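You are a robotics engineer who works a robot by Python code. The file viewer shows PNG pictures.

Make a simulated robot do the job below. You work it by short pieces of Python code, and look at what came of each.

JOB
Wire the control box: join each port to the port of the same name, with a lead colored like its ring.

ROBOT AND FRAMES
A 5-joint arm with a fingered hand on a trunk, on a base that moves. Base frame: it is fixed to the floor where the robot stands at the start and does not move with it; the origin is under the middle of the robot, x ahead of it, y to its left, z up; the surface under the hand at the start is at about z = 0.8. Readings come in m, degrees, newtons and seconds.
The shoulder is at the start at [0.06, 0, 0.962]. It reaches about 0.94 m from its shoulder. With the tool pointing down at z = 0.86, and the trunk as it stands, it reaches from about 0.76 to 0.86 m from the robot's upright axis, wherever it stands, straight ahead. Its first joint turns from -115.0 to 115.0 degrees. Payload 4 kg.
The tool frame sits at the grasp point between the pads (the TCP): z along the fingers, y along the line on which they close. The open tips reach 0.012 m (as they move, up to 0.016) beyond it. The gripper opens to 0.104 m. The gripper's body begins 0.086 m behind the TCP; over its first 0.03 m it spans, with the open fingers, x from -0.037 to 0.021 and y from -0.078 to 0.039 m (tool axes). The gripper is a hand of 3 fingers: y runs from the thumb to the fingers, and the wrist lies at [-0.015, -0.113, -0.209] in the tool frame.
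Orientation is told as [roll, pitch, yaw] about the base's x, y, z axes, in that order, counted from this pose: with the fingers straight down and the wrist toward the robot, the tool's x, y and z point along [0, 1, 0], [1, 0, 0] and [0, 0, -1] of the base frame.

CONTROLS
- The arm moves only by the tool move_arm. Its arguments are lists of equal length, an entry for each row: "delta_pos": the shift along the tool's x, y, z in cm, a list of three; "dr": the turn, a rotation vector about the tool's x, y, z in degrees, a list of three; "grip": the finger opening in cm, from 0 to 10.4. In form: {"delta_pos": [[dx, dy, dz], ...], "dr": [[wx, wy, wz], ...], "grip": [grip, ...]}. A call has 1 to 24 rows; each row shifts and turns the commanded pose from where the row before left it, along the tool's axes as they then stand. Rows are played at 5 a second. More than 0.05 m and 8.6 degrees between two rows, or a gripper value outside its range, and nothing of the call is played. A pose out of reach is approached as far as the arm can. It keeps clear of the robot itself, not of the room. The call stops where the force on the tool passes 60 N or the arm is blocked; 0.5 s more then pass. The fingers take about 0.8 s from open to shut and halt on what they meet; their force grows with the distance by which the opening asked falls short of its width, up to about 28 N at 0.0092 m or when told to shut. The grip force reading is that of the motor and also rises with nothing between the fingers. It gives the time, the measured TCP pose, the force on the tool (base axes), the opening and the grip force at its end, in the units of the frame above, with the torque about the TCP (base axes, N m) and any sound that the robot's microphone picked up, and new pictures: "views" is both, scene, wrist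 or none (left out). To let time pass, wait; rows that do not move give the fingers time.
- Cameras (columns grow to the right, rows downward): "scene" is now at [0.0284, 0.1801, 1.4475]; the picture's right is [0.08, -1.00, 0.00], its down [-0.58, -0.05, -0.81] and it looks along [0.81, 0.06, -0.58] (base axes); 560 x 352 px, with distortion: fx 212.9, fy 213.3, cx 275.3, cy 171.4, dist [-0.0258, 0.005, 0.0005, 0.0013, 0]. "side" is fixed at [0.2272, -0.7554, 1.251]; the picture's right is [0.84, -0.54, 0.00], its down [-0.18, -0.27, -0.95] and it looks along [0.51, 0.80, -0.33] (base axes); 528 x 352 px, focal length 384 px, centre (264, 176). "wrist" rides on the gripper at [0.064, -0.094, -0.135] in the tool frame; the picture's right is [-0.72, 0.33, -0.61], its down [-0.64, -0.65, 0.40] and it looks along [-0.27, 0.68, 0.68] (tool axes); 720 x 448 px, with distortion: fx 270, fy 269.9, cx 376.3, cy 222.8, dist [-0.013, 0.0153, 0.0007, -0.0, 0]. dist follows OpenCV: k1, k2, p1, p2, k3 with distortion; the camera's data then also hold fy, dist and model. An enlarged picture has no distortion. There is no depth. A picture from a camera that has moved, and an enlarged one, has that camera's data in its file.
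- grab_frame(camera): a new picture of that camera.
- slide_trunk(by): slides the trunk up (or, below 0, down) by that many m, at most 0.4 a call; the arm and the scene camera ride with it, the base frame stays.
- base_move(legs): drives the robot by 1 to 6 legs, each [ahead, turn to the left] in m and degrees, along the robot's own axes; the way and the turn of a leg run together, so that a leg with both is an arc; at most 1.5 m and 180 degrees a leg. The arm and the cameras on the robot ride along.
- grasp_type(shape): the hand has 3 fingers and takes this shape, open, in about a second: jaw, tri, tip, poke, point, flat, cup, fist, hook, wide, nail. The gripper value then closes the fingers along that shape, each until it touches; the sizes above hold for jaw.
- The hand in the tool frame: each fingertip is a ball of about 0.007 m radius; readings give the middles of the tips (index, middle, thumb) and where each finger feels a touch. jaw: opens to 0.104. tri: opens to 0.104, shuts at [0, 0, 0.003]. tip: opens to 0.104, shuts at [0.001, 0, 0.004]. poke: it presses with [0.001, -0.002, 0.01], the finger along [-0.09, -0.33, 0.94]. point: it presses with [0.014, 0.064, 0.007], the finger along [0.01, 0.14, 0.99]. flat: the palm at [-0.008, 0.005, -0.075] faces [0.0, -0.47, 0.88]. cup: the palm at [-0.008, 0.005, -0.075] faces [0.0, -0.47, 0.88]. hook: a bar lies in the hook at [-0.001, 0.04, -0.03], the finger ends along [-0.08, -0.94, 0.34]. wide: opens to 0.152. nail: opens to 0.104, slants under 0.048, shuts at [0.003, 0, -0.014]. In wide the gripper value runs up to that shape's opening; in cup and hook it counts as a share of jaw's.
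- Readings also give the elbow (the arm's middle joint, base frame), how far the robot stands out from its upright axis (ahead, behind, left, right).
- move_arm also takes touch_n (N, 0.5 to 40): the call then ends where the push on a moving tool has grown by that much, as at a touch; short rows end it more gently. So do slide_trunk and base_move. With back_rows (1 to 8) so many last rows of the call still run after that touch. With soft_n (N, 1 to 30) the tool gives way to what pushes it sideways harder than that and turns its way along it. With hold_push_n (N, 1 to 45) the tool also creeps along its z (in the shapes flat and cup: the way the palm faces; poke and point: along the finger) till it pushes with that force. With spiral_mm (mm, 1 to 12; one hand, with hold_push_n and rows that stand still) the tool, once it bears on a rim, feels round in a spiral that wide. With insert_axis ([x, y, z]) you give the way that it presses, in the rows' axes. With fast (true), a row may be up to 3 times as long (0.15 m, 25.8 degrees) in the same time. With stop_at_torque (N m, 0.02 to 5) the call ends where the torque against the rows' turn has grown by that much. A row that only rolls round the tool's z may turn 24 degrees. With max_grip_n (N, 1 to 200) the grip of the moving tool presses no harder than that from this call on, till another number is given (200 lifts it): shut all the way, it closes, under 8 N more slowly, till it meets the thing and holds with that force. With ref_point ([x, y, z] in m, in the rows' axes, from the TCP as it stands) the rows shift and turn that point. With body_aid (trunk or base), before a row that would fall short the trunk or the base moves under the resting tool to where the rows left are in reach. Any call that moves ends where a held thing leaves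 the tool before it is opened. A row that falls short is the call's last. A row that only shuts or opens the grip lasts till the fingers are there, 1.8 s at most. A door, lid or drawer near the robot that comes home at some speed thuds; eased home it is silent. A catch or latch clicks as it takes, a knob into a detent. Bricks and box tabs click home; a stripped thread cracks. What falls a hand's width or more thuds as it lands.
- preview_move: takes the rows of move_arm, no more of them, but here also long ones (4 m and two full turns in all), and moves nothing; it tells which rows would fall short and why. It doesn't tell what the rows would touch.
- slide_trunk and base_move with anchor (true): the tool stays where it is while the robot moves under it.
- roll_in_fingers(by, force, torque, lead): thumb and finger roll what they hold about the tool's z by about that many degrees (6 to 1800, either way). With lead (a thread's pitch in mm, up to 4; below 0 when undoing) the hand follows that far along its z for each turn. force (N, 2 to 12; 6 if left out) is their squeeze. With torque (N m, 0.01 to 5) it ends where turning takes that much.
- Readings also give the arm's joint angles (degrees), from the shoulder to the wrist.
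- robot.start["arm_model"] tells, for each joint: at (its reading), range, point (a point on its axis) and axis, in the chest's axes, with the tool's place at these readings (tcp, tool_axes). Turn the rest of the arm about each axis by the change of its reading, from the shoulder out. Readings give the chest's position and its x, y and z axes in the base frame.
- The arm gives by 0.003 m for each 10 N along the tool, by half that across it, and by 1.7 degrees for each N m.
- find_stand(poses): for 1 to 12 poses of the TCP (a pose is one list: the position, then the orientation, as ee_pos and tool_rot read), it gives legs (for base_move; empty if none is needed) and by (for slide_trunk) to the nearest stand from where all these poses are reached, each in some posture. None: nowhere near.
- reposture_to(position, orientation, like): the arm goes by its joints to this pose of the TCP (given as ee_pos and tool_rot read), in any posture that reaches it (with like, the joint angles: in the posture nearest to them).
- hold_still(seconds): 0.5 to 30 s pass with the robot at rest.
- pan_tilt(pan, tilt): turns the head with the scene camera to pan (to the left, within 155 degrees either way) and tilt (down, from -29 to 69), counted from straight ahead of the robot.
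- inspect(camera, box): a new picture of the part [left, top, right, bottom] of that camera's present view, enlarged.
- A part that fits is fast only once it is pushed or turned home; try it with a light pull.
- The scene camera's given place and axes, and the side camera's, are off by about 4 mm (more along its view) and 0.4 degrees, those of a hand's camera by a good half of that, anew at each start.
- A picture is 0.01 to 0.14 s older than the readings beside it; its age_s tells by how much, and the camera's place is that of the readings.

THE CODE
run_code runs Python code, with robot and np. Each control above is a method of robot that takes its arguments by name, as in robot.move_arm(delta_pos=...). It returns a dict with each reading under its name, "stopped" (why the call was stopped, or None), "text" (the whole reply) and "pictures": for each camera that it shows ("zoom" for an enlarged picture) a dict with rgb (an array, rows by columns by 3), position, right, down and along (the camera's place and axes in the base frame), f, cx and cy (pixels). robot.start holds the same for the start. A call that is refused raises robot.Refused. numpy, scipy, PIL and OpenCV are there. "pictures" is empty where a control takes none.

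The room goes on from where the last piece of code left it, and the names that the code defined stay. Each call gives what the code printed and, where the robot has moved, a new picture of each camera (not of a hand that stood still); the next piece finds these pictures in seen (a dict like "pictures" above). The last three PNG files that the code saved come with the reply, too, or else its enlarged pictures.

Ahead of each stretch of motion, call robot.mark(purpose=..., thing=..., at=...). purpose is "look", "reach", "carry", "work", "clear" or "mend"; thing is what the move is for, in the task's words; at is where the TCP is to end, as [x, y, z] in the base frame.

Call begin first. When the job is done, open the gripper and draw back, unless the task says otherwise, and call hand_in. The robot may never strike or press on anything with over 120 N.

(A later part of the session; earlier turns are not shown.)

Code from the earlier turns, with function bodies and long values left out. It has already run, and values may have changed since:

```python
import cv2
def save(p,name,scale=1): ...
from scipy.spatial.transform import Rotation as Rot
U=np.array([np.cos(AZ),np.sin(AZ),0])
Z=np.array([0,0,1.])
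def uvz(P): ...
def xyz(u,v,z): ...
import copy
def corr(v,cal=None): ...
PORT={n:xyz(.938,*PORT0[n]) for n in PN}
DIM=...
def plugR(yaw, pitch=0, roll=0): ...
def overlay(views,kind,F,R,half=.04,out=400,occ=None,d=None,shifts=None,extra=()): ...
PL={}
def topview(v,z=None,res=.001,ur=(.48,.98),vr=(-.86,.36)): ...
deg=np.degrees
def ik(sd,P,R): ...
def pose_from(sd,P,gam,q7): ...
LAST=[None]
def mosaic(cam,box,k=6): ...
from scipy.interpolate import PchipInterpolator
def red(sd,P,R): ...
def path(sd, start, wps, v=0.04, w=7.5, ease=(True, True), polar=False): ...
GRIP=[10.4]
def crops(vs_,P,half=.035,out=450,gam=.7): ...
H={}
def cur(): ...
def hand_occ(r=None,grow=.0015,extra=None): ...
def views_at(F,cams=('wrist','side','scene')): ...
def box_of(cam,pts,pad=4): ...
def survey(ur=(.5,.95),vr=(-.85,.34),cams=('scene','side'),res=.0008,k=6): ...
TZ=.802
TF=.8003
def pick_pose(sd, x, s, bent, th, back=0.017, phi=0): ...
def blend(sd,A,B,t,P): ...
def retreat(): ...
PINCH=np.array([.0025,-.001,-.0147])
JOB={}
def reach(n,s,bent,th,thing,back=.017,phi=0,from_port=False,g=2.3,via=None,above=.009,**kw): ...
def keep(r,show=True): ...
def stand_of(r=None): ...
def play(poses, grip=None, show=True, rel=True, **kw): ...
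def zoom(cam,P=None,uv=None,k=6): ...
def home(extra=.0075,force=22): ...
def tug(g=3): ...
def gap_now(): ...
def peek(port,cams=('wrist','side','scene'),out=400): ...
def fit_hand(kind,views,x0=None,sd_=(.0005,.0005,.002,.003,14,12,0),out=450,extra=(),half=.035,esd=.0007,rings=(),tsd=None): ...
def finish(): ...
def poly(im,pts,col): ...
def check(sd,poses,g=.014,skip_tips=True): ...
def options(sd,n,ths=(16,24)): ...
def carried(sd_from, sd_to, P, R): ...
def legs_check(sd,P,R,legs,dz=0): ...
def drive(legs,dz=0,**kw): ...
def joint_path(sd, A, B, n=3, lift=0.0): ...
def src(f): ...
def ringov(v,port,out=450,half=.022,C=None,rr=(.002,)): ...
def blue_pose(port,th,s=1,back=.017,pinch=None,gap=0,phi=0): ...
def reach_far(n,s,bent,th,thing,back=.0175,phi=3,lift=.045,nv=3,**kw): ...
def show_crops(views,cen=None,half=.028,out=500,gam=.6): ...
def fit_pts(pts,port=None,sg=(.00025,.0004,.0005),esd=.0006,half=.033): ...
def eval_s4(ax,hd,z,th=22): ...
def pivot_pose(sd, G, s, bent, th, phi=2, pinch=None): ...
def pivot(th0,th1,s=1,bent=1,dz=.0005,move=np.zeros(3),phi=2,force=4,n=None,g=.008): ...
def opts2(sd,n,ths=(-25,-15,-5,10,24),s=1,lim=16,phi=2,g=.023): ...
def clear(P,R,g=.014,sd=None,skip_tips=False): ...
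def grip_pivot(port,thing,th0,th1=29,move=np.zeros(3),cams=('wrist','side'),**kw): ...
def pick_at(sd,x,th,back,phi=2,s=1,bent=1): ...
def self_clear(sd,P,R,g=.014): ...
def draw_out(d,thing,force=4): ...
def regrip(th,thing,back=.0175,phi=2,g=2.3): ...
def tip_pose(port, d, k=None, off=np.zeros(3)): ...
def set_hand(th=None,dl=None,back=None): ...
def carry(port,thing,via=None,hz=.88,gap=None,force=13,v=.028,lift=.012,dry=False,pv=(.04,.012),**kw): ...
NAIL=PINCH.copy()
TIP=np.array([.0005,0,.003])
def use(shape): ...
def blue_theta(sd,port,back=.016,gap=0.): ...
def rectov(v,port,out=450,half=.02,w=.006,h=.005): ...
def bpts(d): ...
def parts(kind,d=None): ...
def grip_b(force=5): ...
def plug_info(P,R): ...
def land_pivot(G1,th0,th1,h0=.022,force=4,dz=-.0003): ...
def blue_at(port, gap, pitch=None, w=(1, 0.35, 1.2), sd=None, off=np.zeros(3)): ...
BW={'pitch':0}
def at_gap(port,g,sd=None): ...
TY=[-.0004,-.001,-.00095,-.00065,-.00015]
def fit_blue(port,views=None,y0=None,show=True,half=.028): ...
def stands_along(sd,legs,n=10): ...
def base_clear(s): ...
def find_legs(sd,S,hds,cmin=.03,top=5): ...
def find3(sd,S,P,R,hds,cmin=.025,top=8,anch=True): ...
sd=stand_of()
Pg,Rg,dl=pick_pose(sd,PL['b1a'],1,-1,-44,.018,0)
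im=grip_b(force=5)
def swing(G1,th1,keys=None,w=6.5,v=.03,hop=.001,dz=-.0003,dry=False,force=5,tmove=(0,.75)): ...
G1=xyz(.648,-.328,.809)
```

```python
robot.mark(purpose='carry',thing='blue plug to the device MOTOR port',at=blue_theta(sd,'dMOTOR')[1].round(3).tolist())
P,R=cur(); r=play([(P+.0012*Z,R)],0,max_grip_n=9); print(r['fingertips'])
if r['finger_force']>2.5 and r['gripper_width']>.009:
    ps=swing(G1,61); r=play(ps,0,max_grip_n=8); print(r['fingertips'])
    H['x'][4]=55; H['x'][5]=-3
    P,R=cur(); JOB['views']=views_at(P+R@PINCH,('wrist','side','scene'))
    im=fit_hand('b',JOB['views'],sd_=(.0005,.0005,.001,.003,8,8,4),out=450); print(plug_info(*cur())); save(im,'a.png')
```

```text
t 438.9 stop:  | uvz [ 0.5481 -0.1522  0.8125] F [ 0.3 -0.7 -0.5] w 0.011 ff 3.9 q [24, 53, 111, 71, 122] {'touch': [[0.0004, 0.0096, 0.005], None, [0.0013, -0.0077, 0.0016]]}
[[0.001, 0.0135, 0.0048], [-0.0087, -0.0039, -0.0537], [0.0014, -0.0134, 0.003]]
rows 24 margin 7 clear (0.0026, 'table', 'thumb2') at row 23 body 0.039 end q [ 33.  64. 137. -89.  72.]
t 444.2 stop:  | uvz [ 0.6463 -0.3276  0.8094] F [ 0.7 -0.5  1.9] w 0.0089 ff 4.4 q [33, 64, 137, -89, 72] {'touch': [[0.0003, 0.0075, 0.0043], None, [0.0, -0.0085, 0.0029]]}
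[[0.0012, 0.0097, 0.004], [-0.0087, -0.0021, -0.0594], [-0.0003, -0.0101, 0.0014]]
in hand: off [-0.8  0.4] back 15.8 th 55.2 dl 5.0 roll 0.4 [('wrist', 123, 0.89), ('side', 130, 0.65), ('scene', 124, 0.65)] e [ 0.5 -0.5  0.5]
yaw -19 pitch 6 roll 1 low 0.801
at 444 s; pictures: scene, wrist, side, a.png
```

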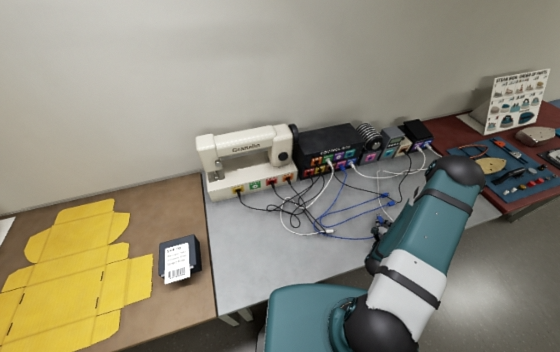

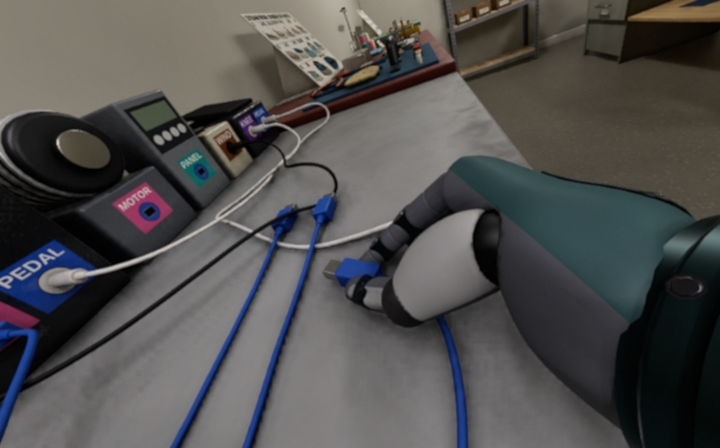

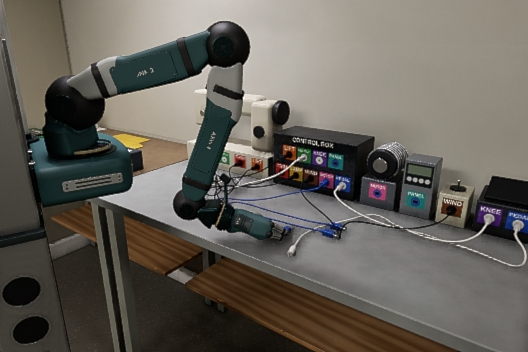

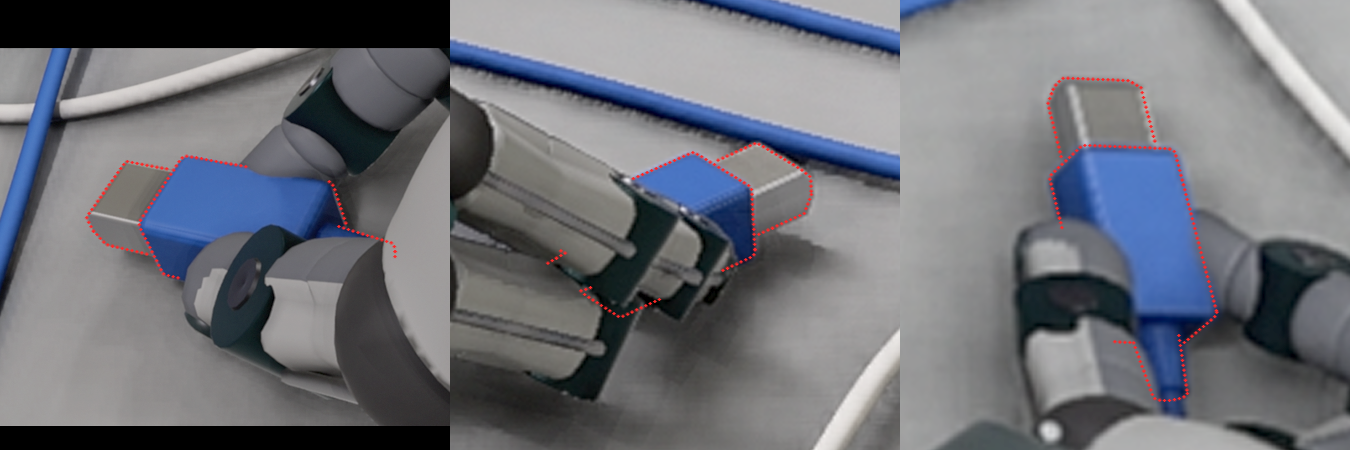

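```python
print(BW, blue_at('dMOTOR',.005)[2], blue_at('dMOTOR',.005,pitch=0)[2])
ps=carry('dMOTOR','blue plug to the device MOTOR port',via=[(xyz(.70,-.365,.855),.3),(xyz(.79,-.425,.872),.7)],lift=0,force=25,pv=(.03,.014),gap=.023,dry=True)
vs,ts=survey(ur=(.5,.95),vr=(-.65,.3),res=.0008,cams=('scene',))
save(np.vstack(ts),'a.png')
```

```text
{'pitch': 0} [-2.4216 -8.3396 -0.563 ] [-5.1157 -0.0002 -1.3254]
seated: margin 58 (0.0148, 'motor', 'thumb2')
rows 14 margin 10 clear (0.0095, 'table', 'thumb2') at row 0 body 0.044 end q [ 22.  62.  93. -39.  66.]
at 444 s; pictures: a.png
```

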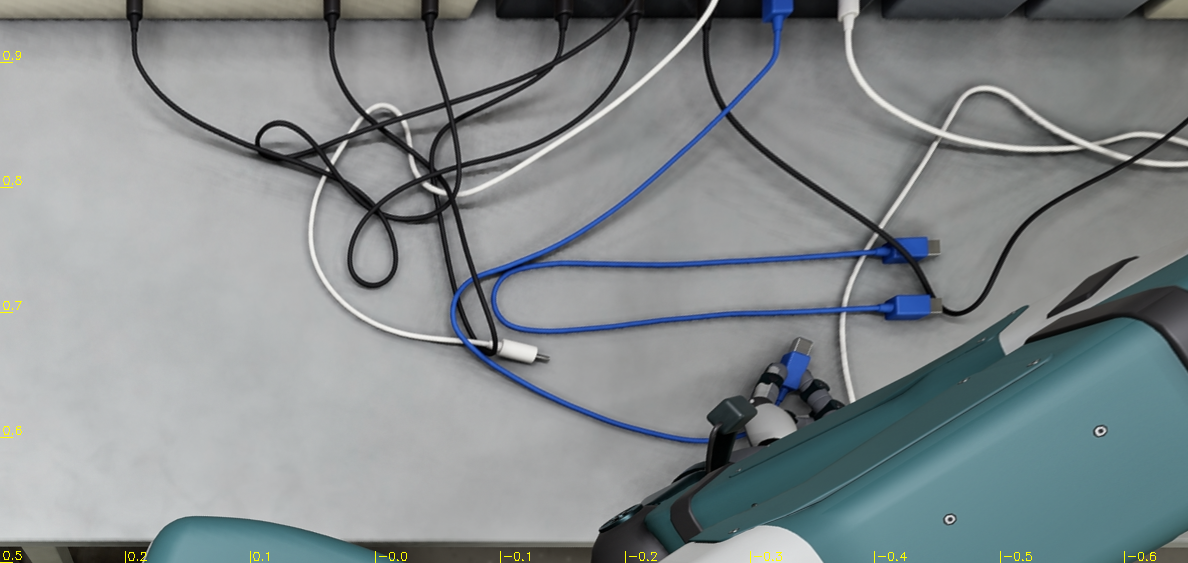

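```python
im=carry('dMOTOR','blue plug to the device MOTOR port',via=[(xyz(.685,-.355,.85),.25),(xyz(.79,-.425,.872),.7)],lift=0,force=25,pv=(.03,.014),gap=.024,sd_=(.0005,.0005,.001,.002,6,6,3)); save(im,'a.png'); print(LAST[0]['fingertips'])
```

```text
seated: margin 58 (0.0148, 'motor', 'thumb2')
rows 14 margin 10 clear (0.0103, 'table', 'thumb2') at row 0 body 0.043 end q [ 22.  62.  94. -39.  66.]
t 447.4 stop:  | uvz [ 0.8945 -0.4534  0.8475] F [-0.5 -0.1  0.2] w 0.0067 ff 11.3 q [22, 62, 94, -39, 66] {'touch': [[0.0004, 0.0077, 0.0041], None, [0.0014, -0.008, 0.002]]}
ring off by mm [1.2 1. ] quality 0.92; in hand: off [-0.7  0. ] back 15.4 th 50.9 dl 4.2 roll -0.9 [('wrist', 129, 0.77), ('side', 12, 0.25), ('scene', 8, 0.75)] e [ 1.1 -0.3  0.7]
tip-port uvz mm [-9.9  0.5  3. ] face gap 22.8 yaw -5.1 pitch 4.3 roll -2.6
[[0.0011, 0.0095, 0.0048], [-0.0078, -0.0018, -0.0604], [0.0013, -0.0102, 0.0021]]
at 448 s; pictures: scene, wrist, side, a.png
```

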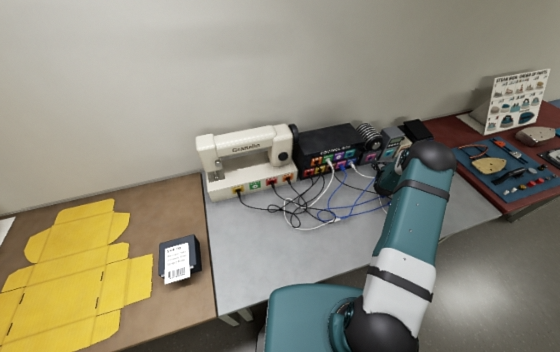

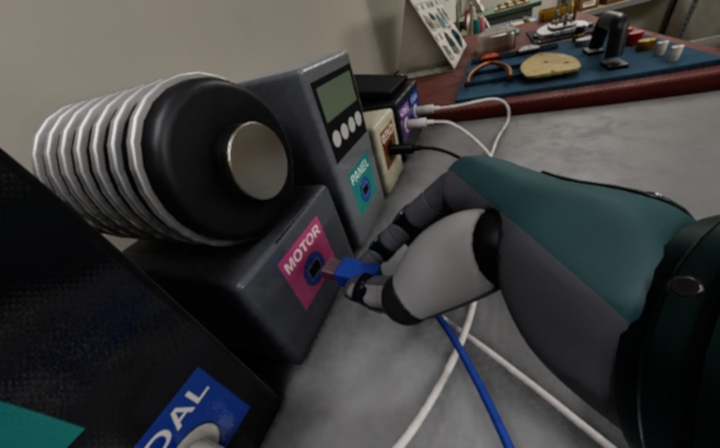

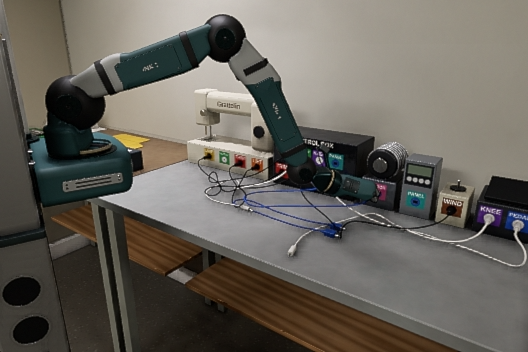

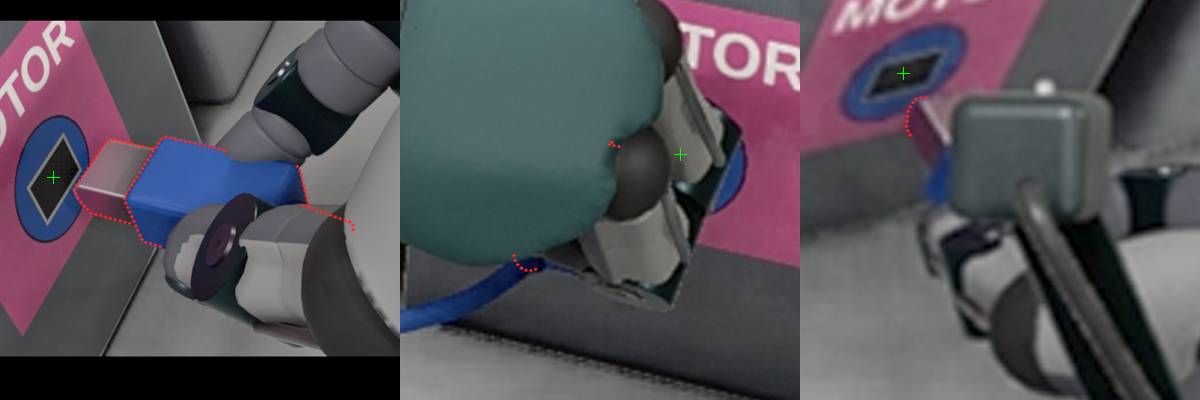

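```python
TY.clear(); im=fit_blue('dMOTOR'); save(im,'a.png')
for pt in (None,0,-2,-4): print(pt,blue_at('dMOTOR',.013,pitch=pt)[2])
x_=H['x'].copy(); H['x'][5]=0; set_hand(); print('dl0',[blue_at('dMOTOR',.002,pitch=pt)[2] for pt in (None,0)]); H['x']=x_; set_hand()
```

```text
y0 -0.15 off [0.  0.5] back 15.4 th 51.2 dl 4.2 roll -0.8 [('wrist', 130, 0.72)]
ring [1.2 0.9] q 0.92 e [ 1.  -0.2  1. ]
tip-port uvz mm [-10.3   0.8   3.7] face gap 23.2 yaw -5.1 pitch 4.0 roll -2.4
None [-1.6535 -6.3001 -0.4584]
0 [-3.9477 -0.0001 -1.1728]
-2 [-3.2889 -2.0001 -0.9582]
-4 [-2.5673 -4.0001 -0.732 ]
dl0 [array([0.0989, 0.3178, 0.0288]), array([0.2112, 0.    , 0.0613])]
at 448 s; pictures: a.png
```

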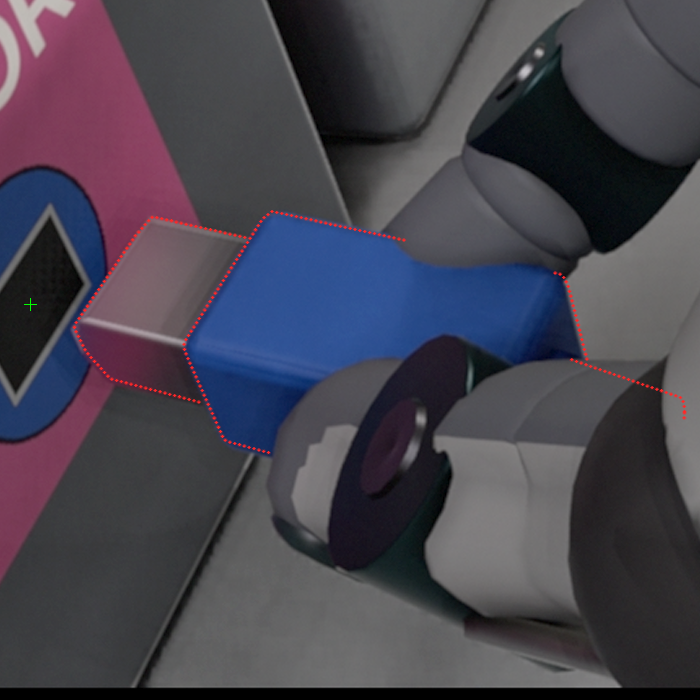

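```python
sd=stand_of(); BW['pitch']=-.5
robot.mark(purpose='work',thing='push the plug into the device MOTOR port',at=at_gap('dMOTOR',.0015)[0].round(3).tolist())
ps=path(sd,cur(),[at_gap('dMOTOR',.0165)],v=.006,w=3); check(sd,ps,.008); r=play(ps,0)
im=fit_blue('dMOTOR'); save(im,'a.png')
```

```text
rows 4 margin 54 clear (0.0321, 'motor', 'index3') at row 3 body 0.201 end q [ 22.  61.  91. -32.  63.]
t 448.8 stop:  | uvz [ 0.9021 -0.4551  0.8458] F [ 0.6 -0.2 -0.5] w 0.0068 ff 11.7 q [22, 61, 91, -32, 64] {'touch': [[0.0009, 0.0084, 0.0037], None, [0.0014, -0.0078, 0.0019]]}
y0 0.07 off [-0.  -0.2] back 15.9 th 50.5 dl 4.4 roll -0.8 [('wrist', 128, 0.73)]
ring [1.2 0.6] q 0.77 e [1.  0.1 0.7]
tip-port uvz mm [-2.2 -0.4 -1.1] face gap 15.1 yaw -4.1 pitch 0.2 roll -1.1
at 449 s; pictures: scene, wrist, side, a.png
```

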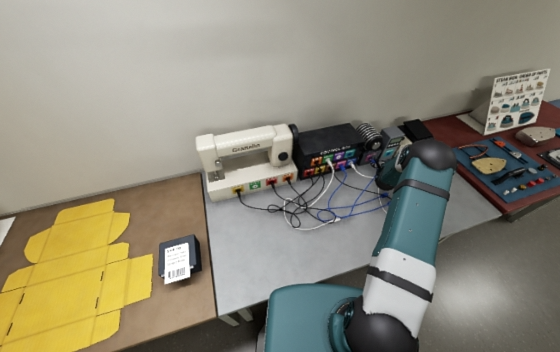

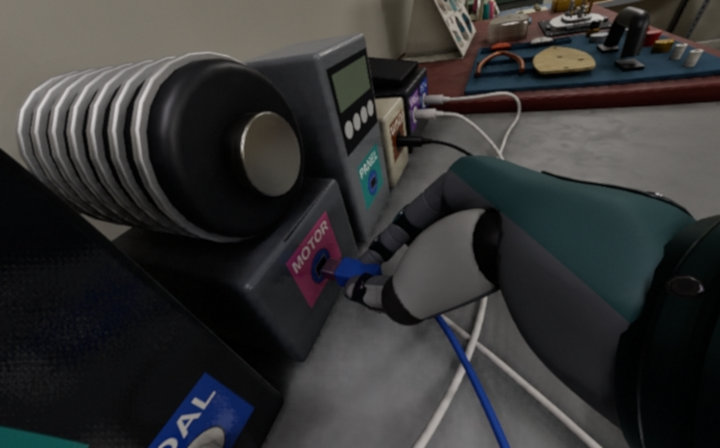

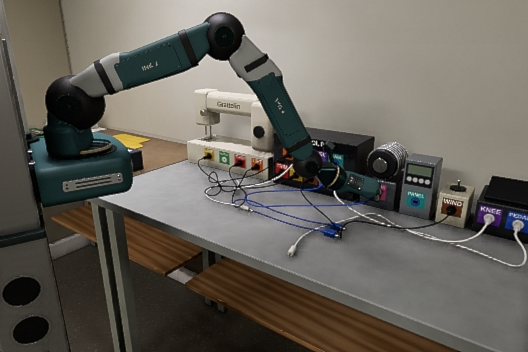

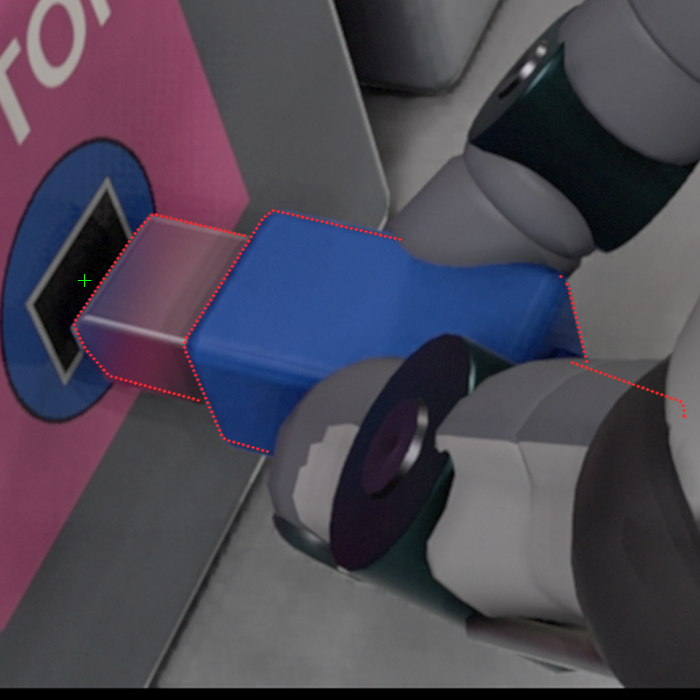

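```python
def enter_b(port,to=.004,tn=5,off=np.zeros(3),share=.8):
    l=DIM['b'][3]; P0,R0=at_gap(port,l); T=P0+R0@(H['F']+H['B'][:,0]*l); G=T-(R0@H['B'][:,0])*(l+H['x'][3]); lat=(T-G)-U*((T-G)@U); print('pinch off axis',(uvz(-lat)*1e3).round(1))
    gs=[l+.0012,l+.0002]+list(np.arange(l-.001,to-1e-4,-.0013))
    ps=[(lambda p:(p[0]+off+share*lat*np.clip((l-.003-g)/.005,0,1),p[1]))(at_gap(port,g)) for g in gs]
    r=play(ps,0,touch_n=tn); print('gap by the hand %.1f mm'%(gap_now()*1e3),r['fingertips']); return r
r=enter_b('dMOTOR'); im=peek('dMOTOR',cams=('wrist',),out=700); save(im,'a.png')
```

```text
pinch off axis [-0.   1.9  0.3]
t 451.1 stop:  | uvz [ 0.9115 -0.4558  0.8469] F [-4.3  1.2  1.2] w 0.0067 ff 24.9 q [21, 61, 89, -29, 63] {'touch': [[0.0013, 0.0076, 0.0033], None, [0.0009, -0.0079, 0.0014]]}
  err mm [-1.5  0.9 -0.2] deg [ 0.26  0.04 -0.14]
gap by the hand 5.7 mm [[0.0015, 0.0077, 0.0043], [-0.0084, -0.0018, -0.0594], [-0.0002, -0.0094, 0.0025]]
at 451 s; pictures: scene, wrist, side, a.png
```

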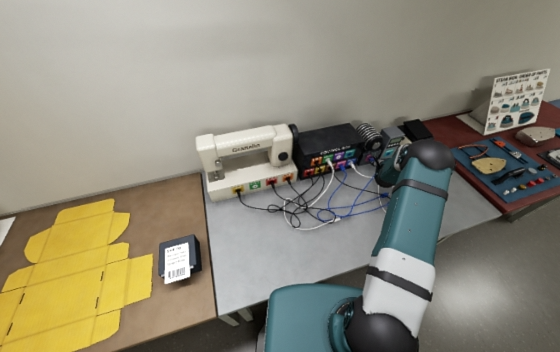

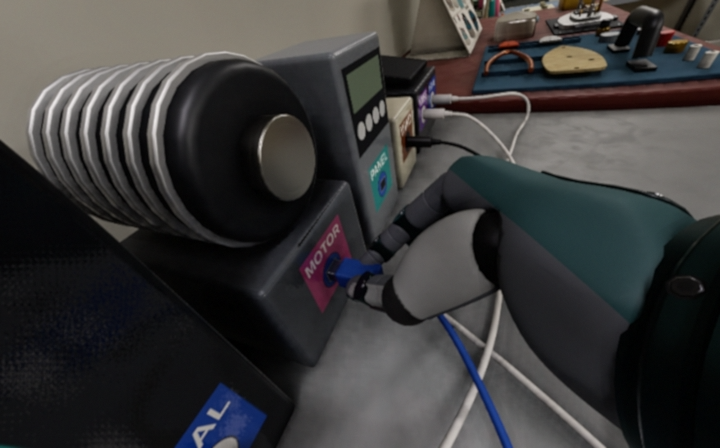

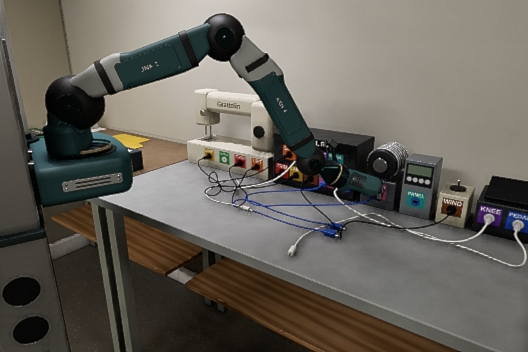

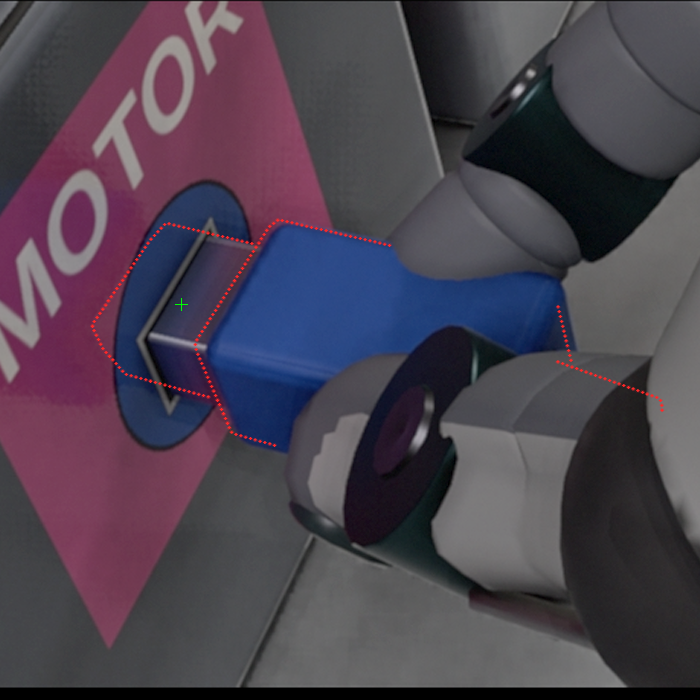

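```python
def seated_b(port):
    v=corr(zoom('wrist',PORT[port]-.005*U,k=6)); oc=hand_occ(grow=.0005)
    return overlay([v],'b',PORT[port]-H['e']-.0015*U,plugR(0,0,0),out=600,occ=oc,half=.02,extra=[PORT[port]-H['e']])
r=home(extra=.007,force=26); print(r.get('heard'))
if 'snap' in str(r.get('heard')): tug()
save(seated_b('dMOTOR'),'a.png')
```

```text
t 453.0 stop:  | uvz [ 0.9194 -0.4563  0.8478] F [-12.8   0.6   1. ] w 0.0065 ff 26.5 q [21, 62, 87, -28, 63] {'touch': [[0.0008, 0.0085, 0.0029], None, [-0.0007, -0.0074, 0.0021]], 'heard': 'snap'}
  err mm [-4.8  0.2  0.3] deg [0.47 0.18 0.32]
gap by the hand -2.2 mm [[0.0006, 0.0092, 0.003], [-0.0084, -0.0018, -0.0594], [-0.0011, -0.009, 0.0021]]
snap
pull 1.8 N ff 2.6 None None moved 3.9
at 454 s; pictures: scene, wrist, side, a.png
```

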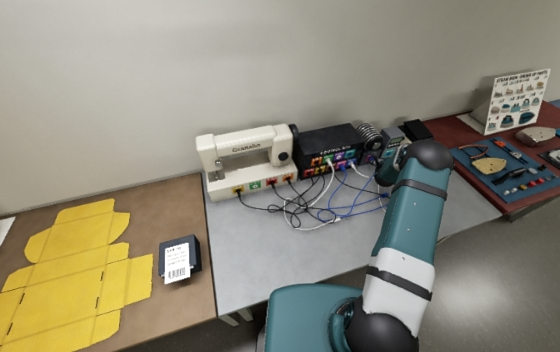

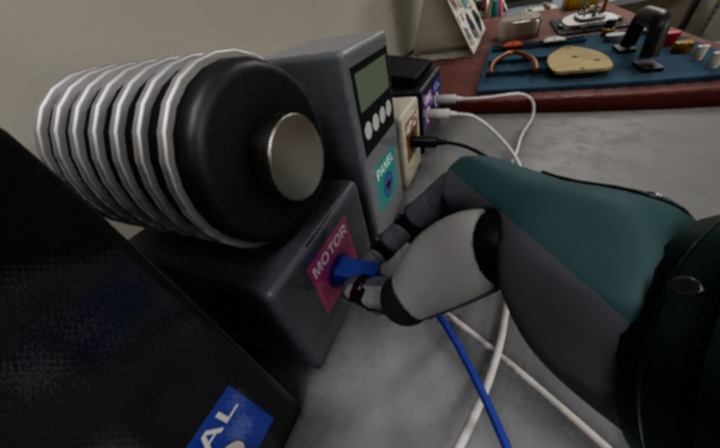

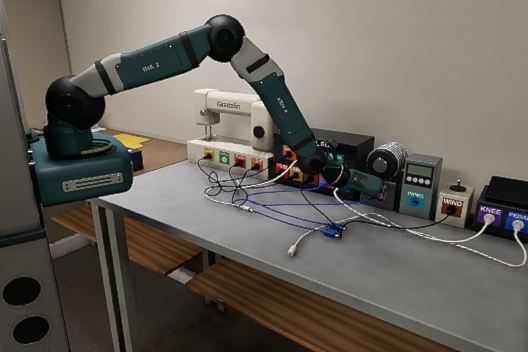

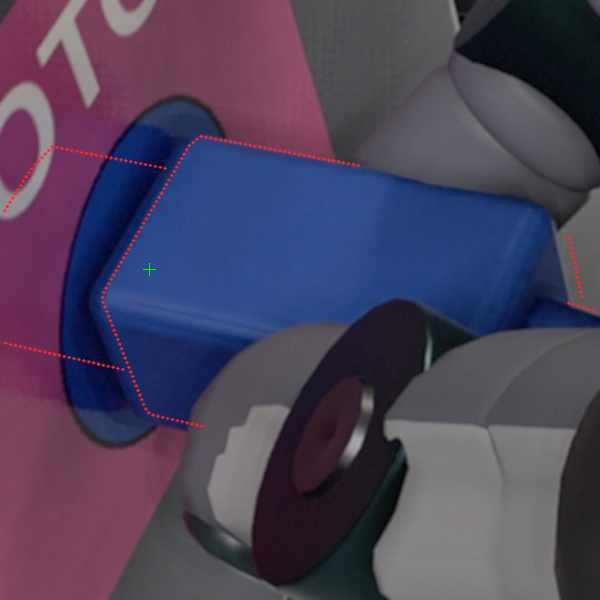

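```python
vs,ts=survey(ur=(.5,.95),vr=(-.65,.3),res=.0008,cams=('scene',))
z1=robot.inspect(camera='side',box=[195,165,315,245])['pictures']['zoom']['rgb']
save(np.vstack(ts),'a.png'); save(cv2.resize(z1,None,fx=2,fy=2,interpolation=cv2.INTER_CUBIC),'b.png')
```

```text
at 454 s; pictures: a.png, b.png
```

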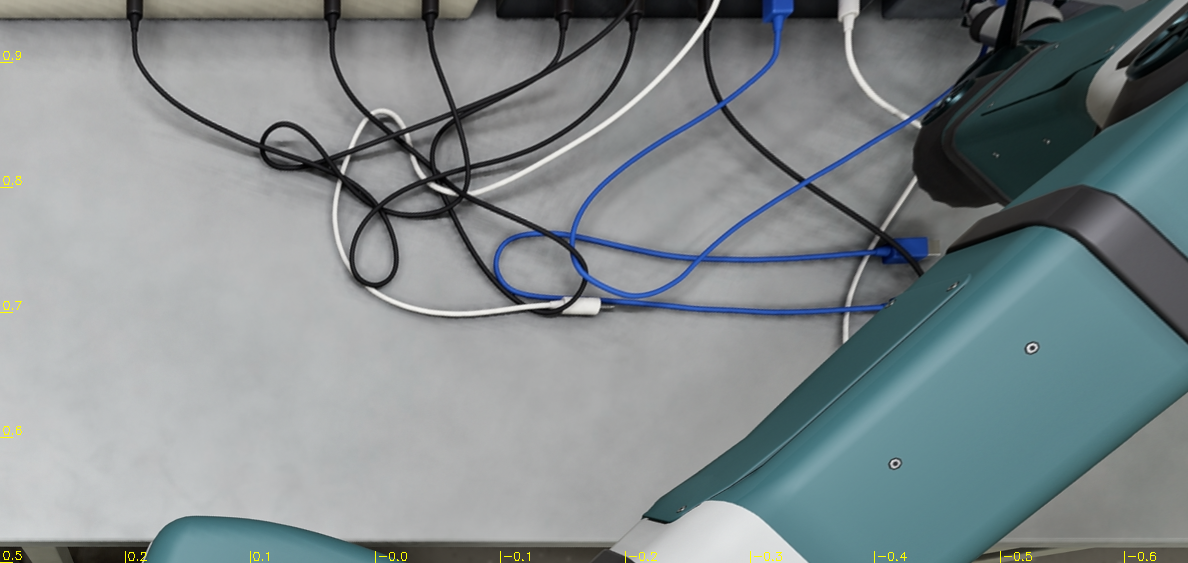

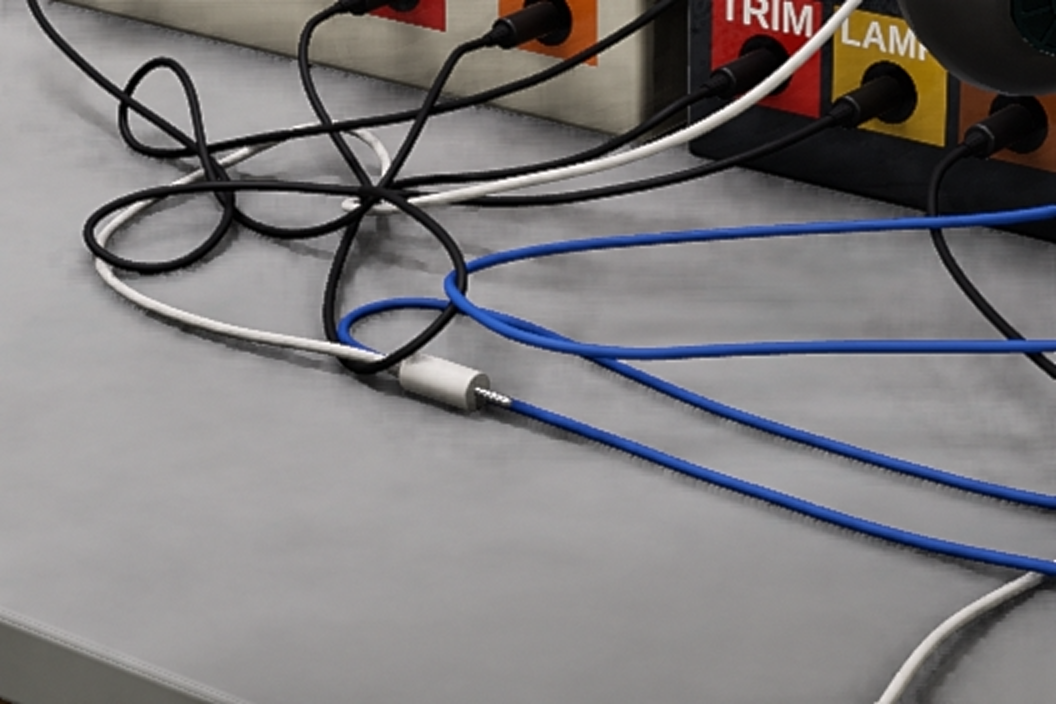

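```python
ur=(.64,.82); vr=(-.26,.08); res=.0003
pts=[xyz(u,v,z) for u in ur for v in vr for z in (.8,.85)]
vs=[corr(mosaic(c,box_of(c,pts),6)) for c in ('scene','side')]
print(TZ,TF,[uvz(v.c).round(3) for v in vs])
ts=[topview(v,TF,res,ur,vr) for v in vs]
def white_u(t,v0,lo=.68,hi=.76):
    col=int((vr[1]-v0)/res); r0,r1=int((ur[1]-hi)/res),int((ur[1]-lo)/res); p=t[r0:r1,col-2:col+3].astype(float).mean((1,2)); p=p-np.median(p); m=p>p.max()*.3; j=np.argmax(p)
    a=j
    while a>0 and m[a-1]: a-=1
    b=j
    while b<len(p)-1 and m[b+1]: b+=1
    return ur[1]-(r0+(a+b)/2)*res,(b-a)*res
for v0 in (-.02,-.04,-.06,-.08,-.09,-.10):
    (u1,w1),(u2,w2)=white_u(ts[0],v0),white_u(ts[1],v0); k=[(u1-uvz(v.c)[0])/(uvz(v.c)[2]-TF) for v in vs]; h=(u2-u1)/(k[1]-k[0]); print(v0,round(u1,4),round(u2,4),'w',round(w1*1e3,1),round(w2*1e3,1),'h mm %.1f u %.4f'%(h*1e3,u1-k[0]*h))
save(np.vstack(ts),'a.png')
```

```text
0.802 0.8003 [array([0.39 , 0.198, 1.592]), array([-0.077, -0.786,  1.25 ])]
-0.02 0.7105 0.7132 w 3.6 4.2 h mm 2.0 u 0.7097
-0.04 0.7048 0.7102 w 3.0 4.2 h mm 4.0 u 0.7032
-0.06 0.7024 0.7102 w 3.0 4.2 h mm 5.8 u 0.7001
-0.08 0.7026 0.7132 w 3.3 5.4 h mm 7.9 u 0.6994
-0.09 0.7034 0.7156 w 3.3 6.0 h mm 9.1 u 0.6999
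-0.1 0.7046 0.7175 w 3.9 6.3 h mm 9.6 u 0.7008
at 454 s; pictures: a.png
```

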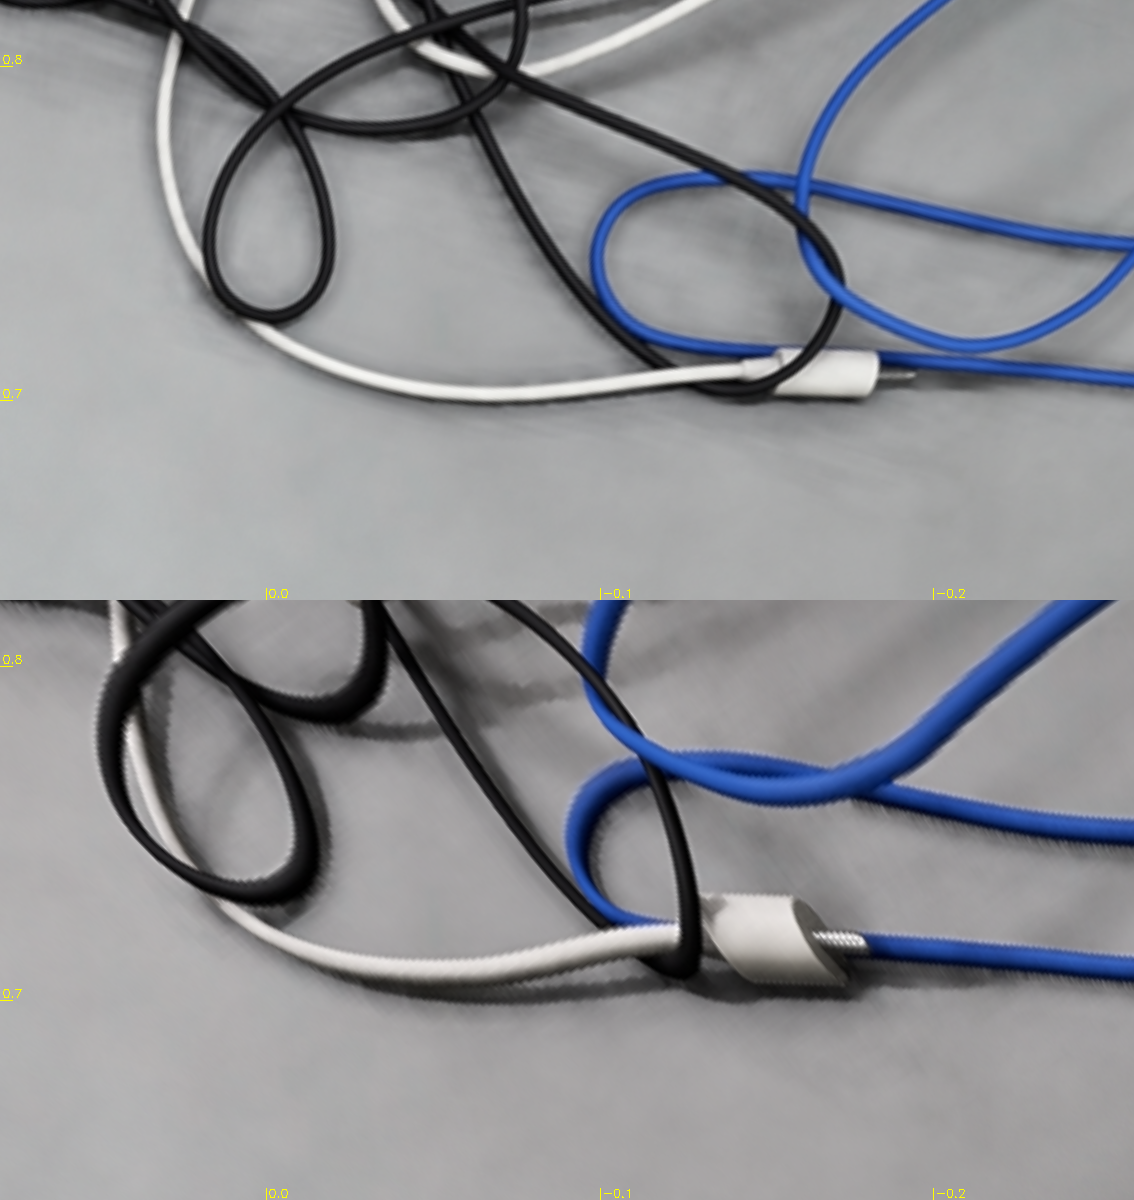

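```python
sd=stand_of(); P,R=cur(); xc=[.6995,-.074,-90]
for th in (-25,-18,-12): o=pick_pose(sd,xc,1,-1,th,0,0); print(th,round(o[2]),ik(sd,*o[:2])['q'].round())
Pg,Rg,dl=pick_pose(sd,xc,1,-1,-16,0,0); w=retreat(); top=(Pg+.05*Z-.01*U,Rg)
ps=path(sd,(P,R),w+[blend(sd,w[-1],top,.3,xyz(.80,-.36,.90)),blend(sd,w[-1],top,.75,xyz(.715,-.17,.895)),top,(Pg+.012*Z,Rg)],w=8.2); mg,cl=check(sd,ps,.024); assert mg>1 and cl>0
robot.mark(purpose='clear',thing='let go of the blue plug in the device MOTOR port',at=w[-1][0].round(3).tolist())
robot.mark(purpose='reach',thing='white NEEDLE cord, to draw its plug out of the black loop',at=Pg.round(3).tolist())
n=len(ps); r=play([(P-.0003*U,R)]*2+ps,[2.4]*8+list(np.linspace(2.4,1.5,n-6)),max_grip_n=200)
G=Pg+Rg@PINCH; vs=views_at(G+.005*Z,('wrist','side','scene'))
def dots(vs,pts,half=.04,out=420):
    ims=[]
    for v in vs:
        im=v.rgb.copy()
        for p in pts:
            q=v.proj(p); cv2.circle(im,(int(round(q[0])),int(round(q[1]))),1 if v.name!='wrist' else 2,(255,0,0),-1)
        v2=copy.copy(v); v2.rgb=im; ims.append(crops([v2],pts[0],half=half,out=out))
    return np.hstack(ims)
import copy
save(dots(vs,[xyz(.6995,-.074,TF+.0073),xyz(.7001,-.06,TF+.0058),xyz(.6999,-.09,TF+.009)]),'a.png')
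```

```text
-25 13 [ -6.  52. 100.  71. 142.]
-18 7 [ -7.  50. 104.  67. 152.]
-12 1 [ -8.  49. 105.  64. 161.]
rows 20 margin 17 clear (0.0167, 'dMOTOR', 'index3') at row 0 body 0.175 end q [ -7.  48. 105.  67. 155.]
t 459.4 stop:  | uvz [ 0.699  -0.0746  0.8234] F [ 0.5 -0.6 -0.1] w 0.0145 ff 0.0 q [-7, 48, 105, 67, 155] {}
at 459 s; pictures: scene, wrist, side, a.png
```

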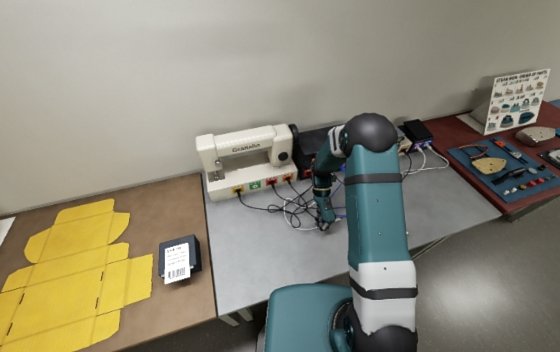

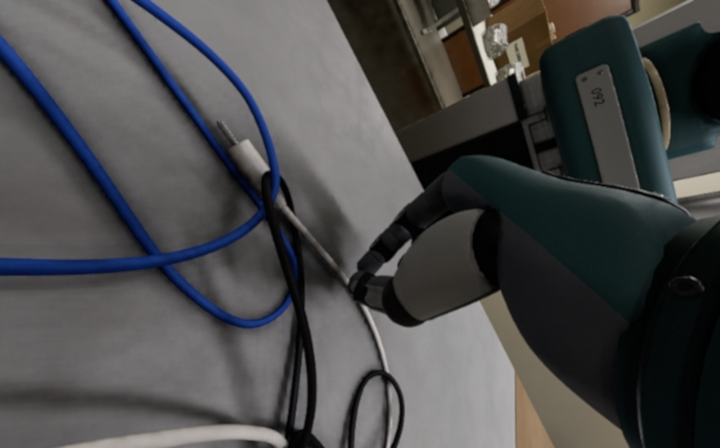

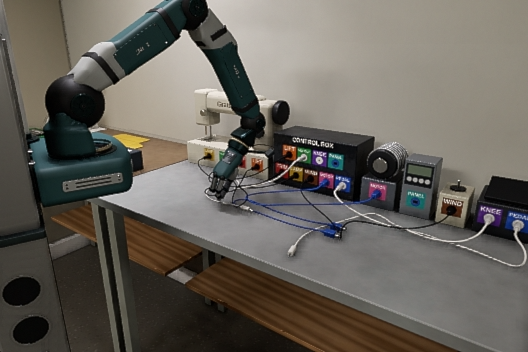

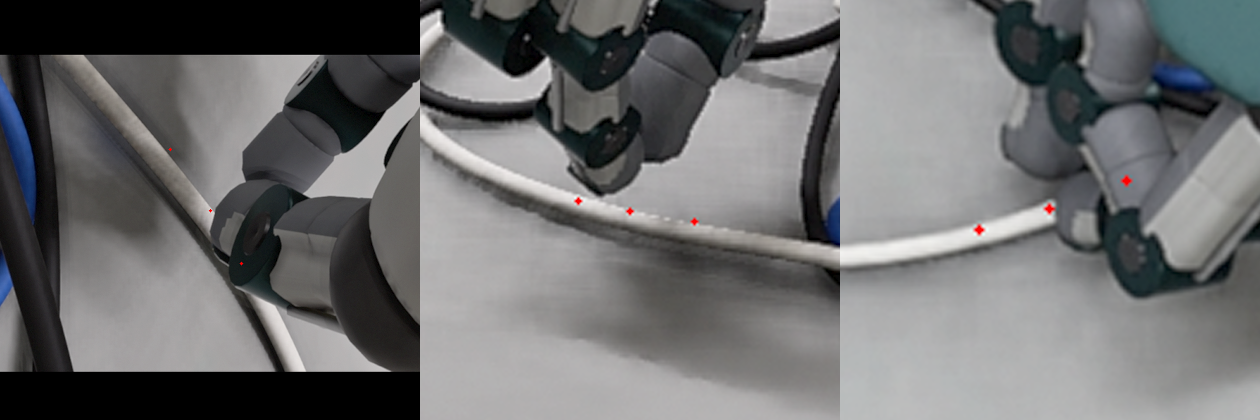

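```python
sd=stand_of(); Pg,Rg,dl=pick_pose(sd,[.7002,-.083,-90],1,-1,-16,0,0); P,R=cur()
ps=[(Pg+h*1e-3*Z+(P-Pg)*[1,1,0]*k,Rg) for h,k in ((9,.55),(6,.15),(3.5,0),(1.5,0),(0,0),(-1.3,0),(-2.5,0),(-3.5,0))]
r=play(ps,None,show=False,touch_n=2); P,R=cur(); print('down:',(r['stopped'] or 'no touch')[:20],(P+np.array(r['fingertips'])@R.T)[[0,2],2].round(4),r.get('touch'),(uvz(P-Pg)*1e3).round(1))
r=keep(robot.move_arm(delta_pos=[[0,0,0]],dr=[[0,0,0]],grip=[0],max_grip_n=10)); GRIP[0]=0; print(r['fingertips'])
G=P+R@PINCH; vs=views_at(G,('wrist','side','scene')); save(dots(vs,[G],half=.03),'a.png')
```

```text
down: stopped in row 8: th [0.8082 0.8094] [None, None, [0.0035, -0.0188, 0.0125]] [ 0.4 -0.1  0.5]
t 462.3 stop:  | uvz [ 0.7013 -0.0833  0.8129] F [ 0.4 -1.1  3.6] w 0.0 ff 1.4 q [-6, 50, 103, 67, 155] {'mean force': [0.0, -0.07, 1.52], 'touch': [None, None, [0.002, -0.0108, 0.0129]]}
[[0.0018, 0.007, 0.005], [-0.0096, -0.0044, -0.0464], [0.0004, -0.0065, 0.0039]]
at 462 s; pictures: scene, wrist, side, a.png
```

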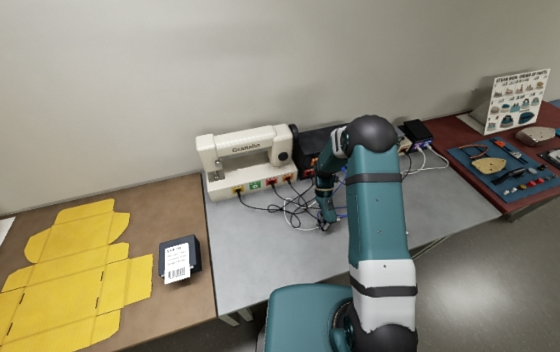

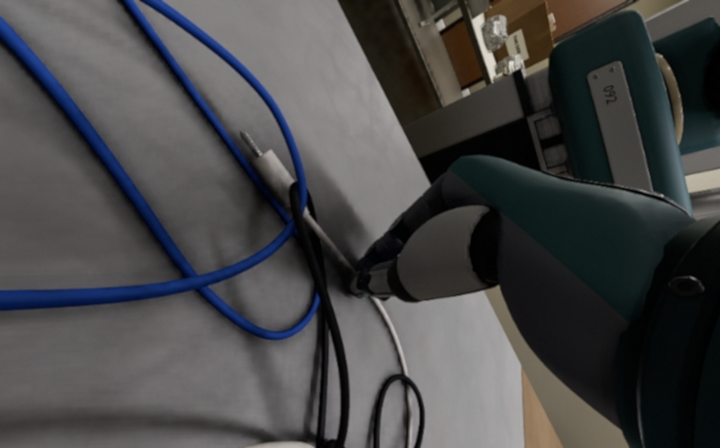

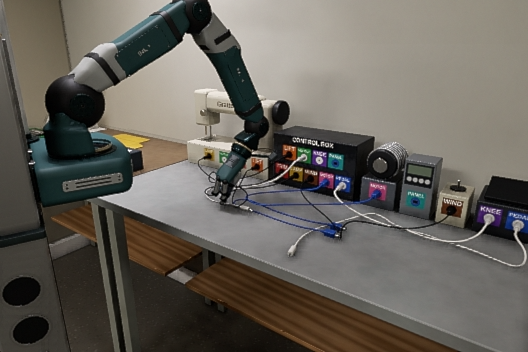

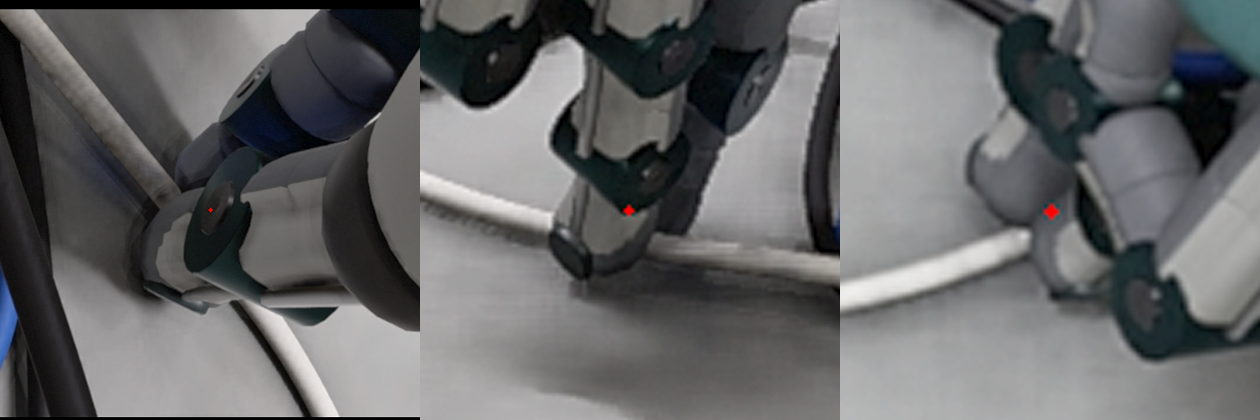

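```python
P,R=cur(); G=P+R@PINCH
a=crops([corr(zoom('side',G,k=6))],G-.004*Z,half=.025,out=600,gam=.7); b=crops([corr(zoom('wrist',G,k=6))],G-.004*Z,half=.02,out=600,gam=.6)
save(np.hstack([a,b]),'a.png'); print(uvz(G),PINCH,NAIL,TIP)
```

```text
[ 0.7013 -0.0829  0.8099] [0.0005 0.     0.003 ] [ 0.0025 -0.001  -0.0147] [0.0005 0.     0.003 ]
at 462 s; pictures: a.png
```

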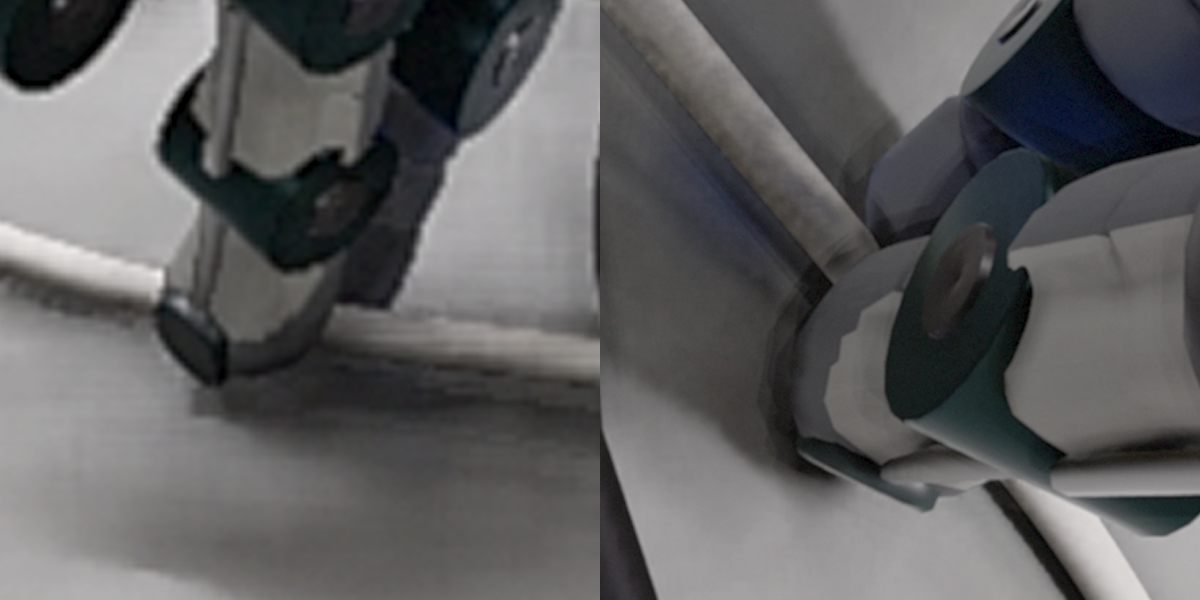

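```python
sd=stand_of(); P,R=cur()
robot.mark(purpose='mend',thing='white NEEDLE cord slipped under the fingertips: lift to change to the nail pinch',at=(P+.055*Z-.015*U).round(3).tolist())
ps=path(sd,(P,R),[(P+.012*Z,R),blend(sd,(P,R),(P,R),0,P+.055*Z-.015*U)],v=.02); check(sd,ps[1:],.02)
play(ps,1.2,show=False,max_grip_n=200)
keep(robot.grasp_type(shape='nail'),False); use('nail'); GRIP[0]=10.4
Pg,Rg,dl=pick_pose(sd,[.7003,-.081,-90],1,-1,-14,0,2); P,R=cur()
robot.mark(purpose='reach',thing='white NEEDLE cord, to draw its plug out of the black loop',at=Pg.round(3).tolist())
ps=path(sd,(P,R),[(Pg+.04*Z,Rg),(Pg+.011*Z,Rg)],v=.015); check(sd,ps,.016); print(uvz(P-Pg).round(3),len(ps))
g=np.r_[5,2.5,np.full(len(ps)-2,1.6)]
r=play(ps,g); print(r['fingertips'])
G=Pg+Rg@PINCH; vs=views_at(G+.005*Z,('wrist','side','scene'))
save(dots(vs,[xyz(.6995,-.074,TF+.0058),xyz(.7001,-.06,TF+.0045),xyz(.6999,-.09,TF+.0075)],half=.03),'a.png')
```

```text
rows 4 margin 17 clear (0.0343, 'table', 'thumb2') at row 0 body 0.194 end q [ -5.  41. 108.  70. 155.]
rows 7 margin 16 clear (0.0215, 'table', 'index4') at row 6 body 0.194 end q [ -7.  49. 106.  62. 156.]
[-0.012 -0.009  0.073] 7
t 466.6 stop:  | uvz [ 0.699  -0.0752  0.8058] F [ 0.7 -1.2  0.1] w 0.0159 ff 0.0 q [-7, 49, 106, 62, 157] {}
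[[0.0035, 0.0143, -0.0139], [-0.0096, -0.0044, -0.0464], [0.0018, -0.0156, -0.0146]]
at 467 s; pictures: scene, wrist, side, a.png
```

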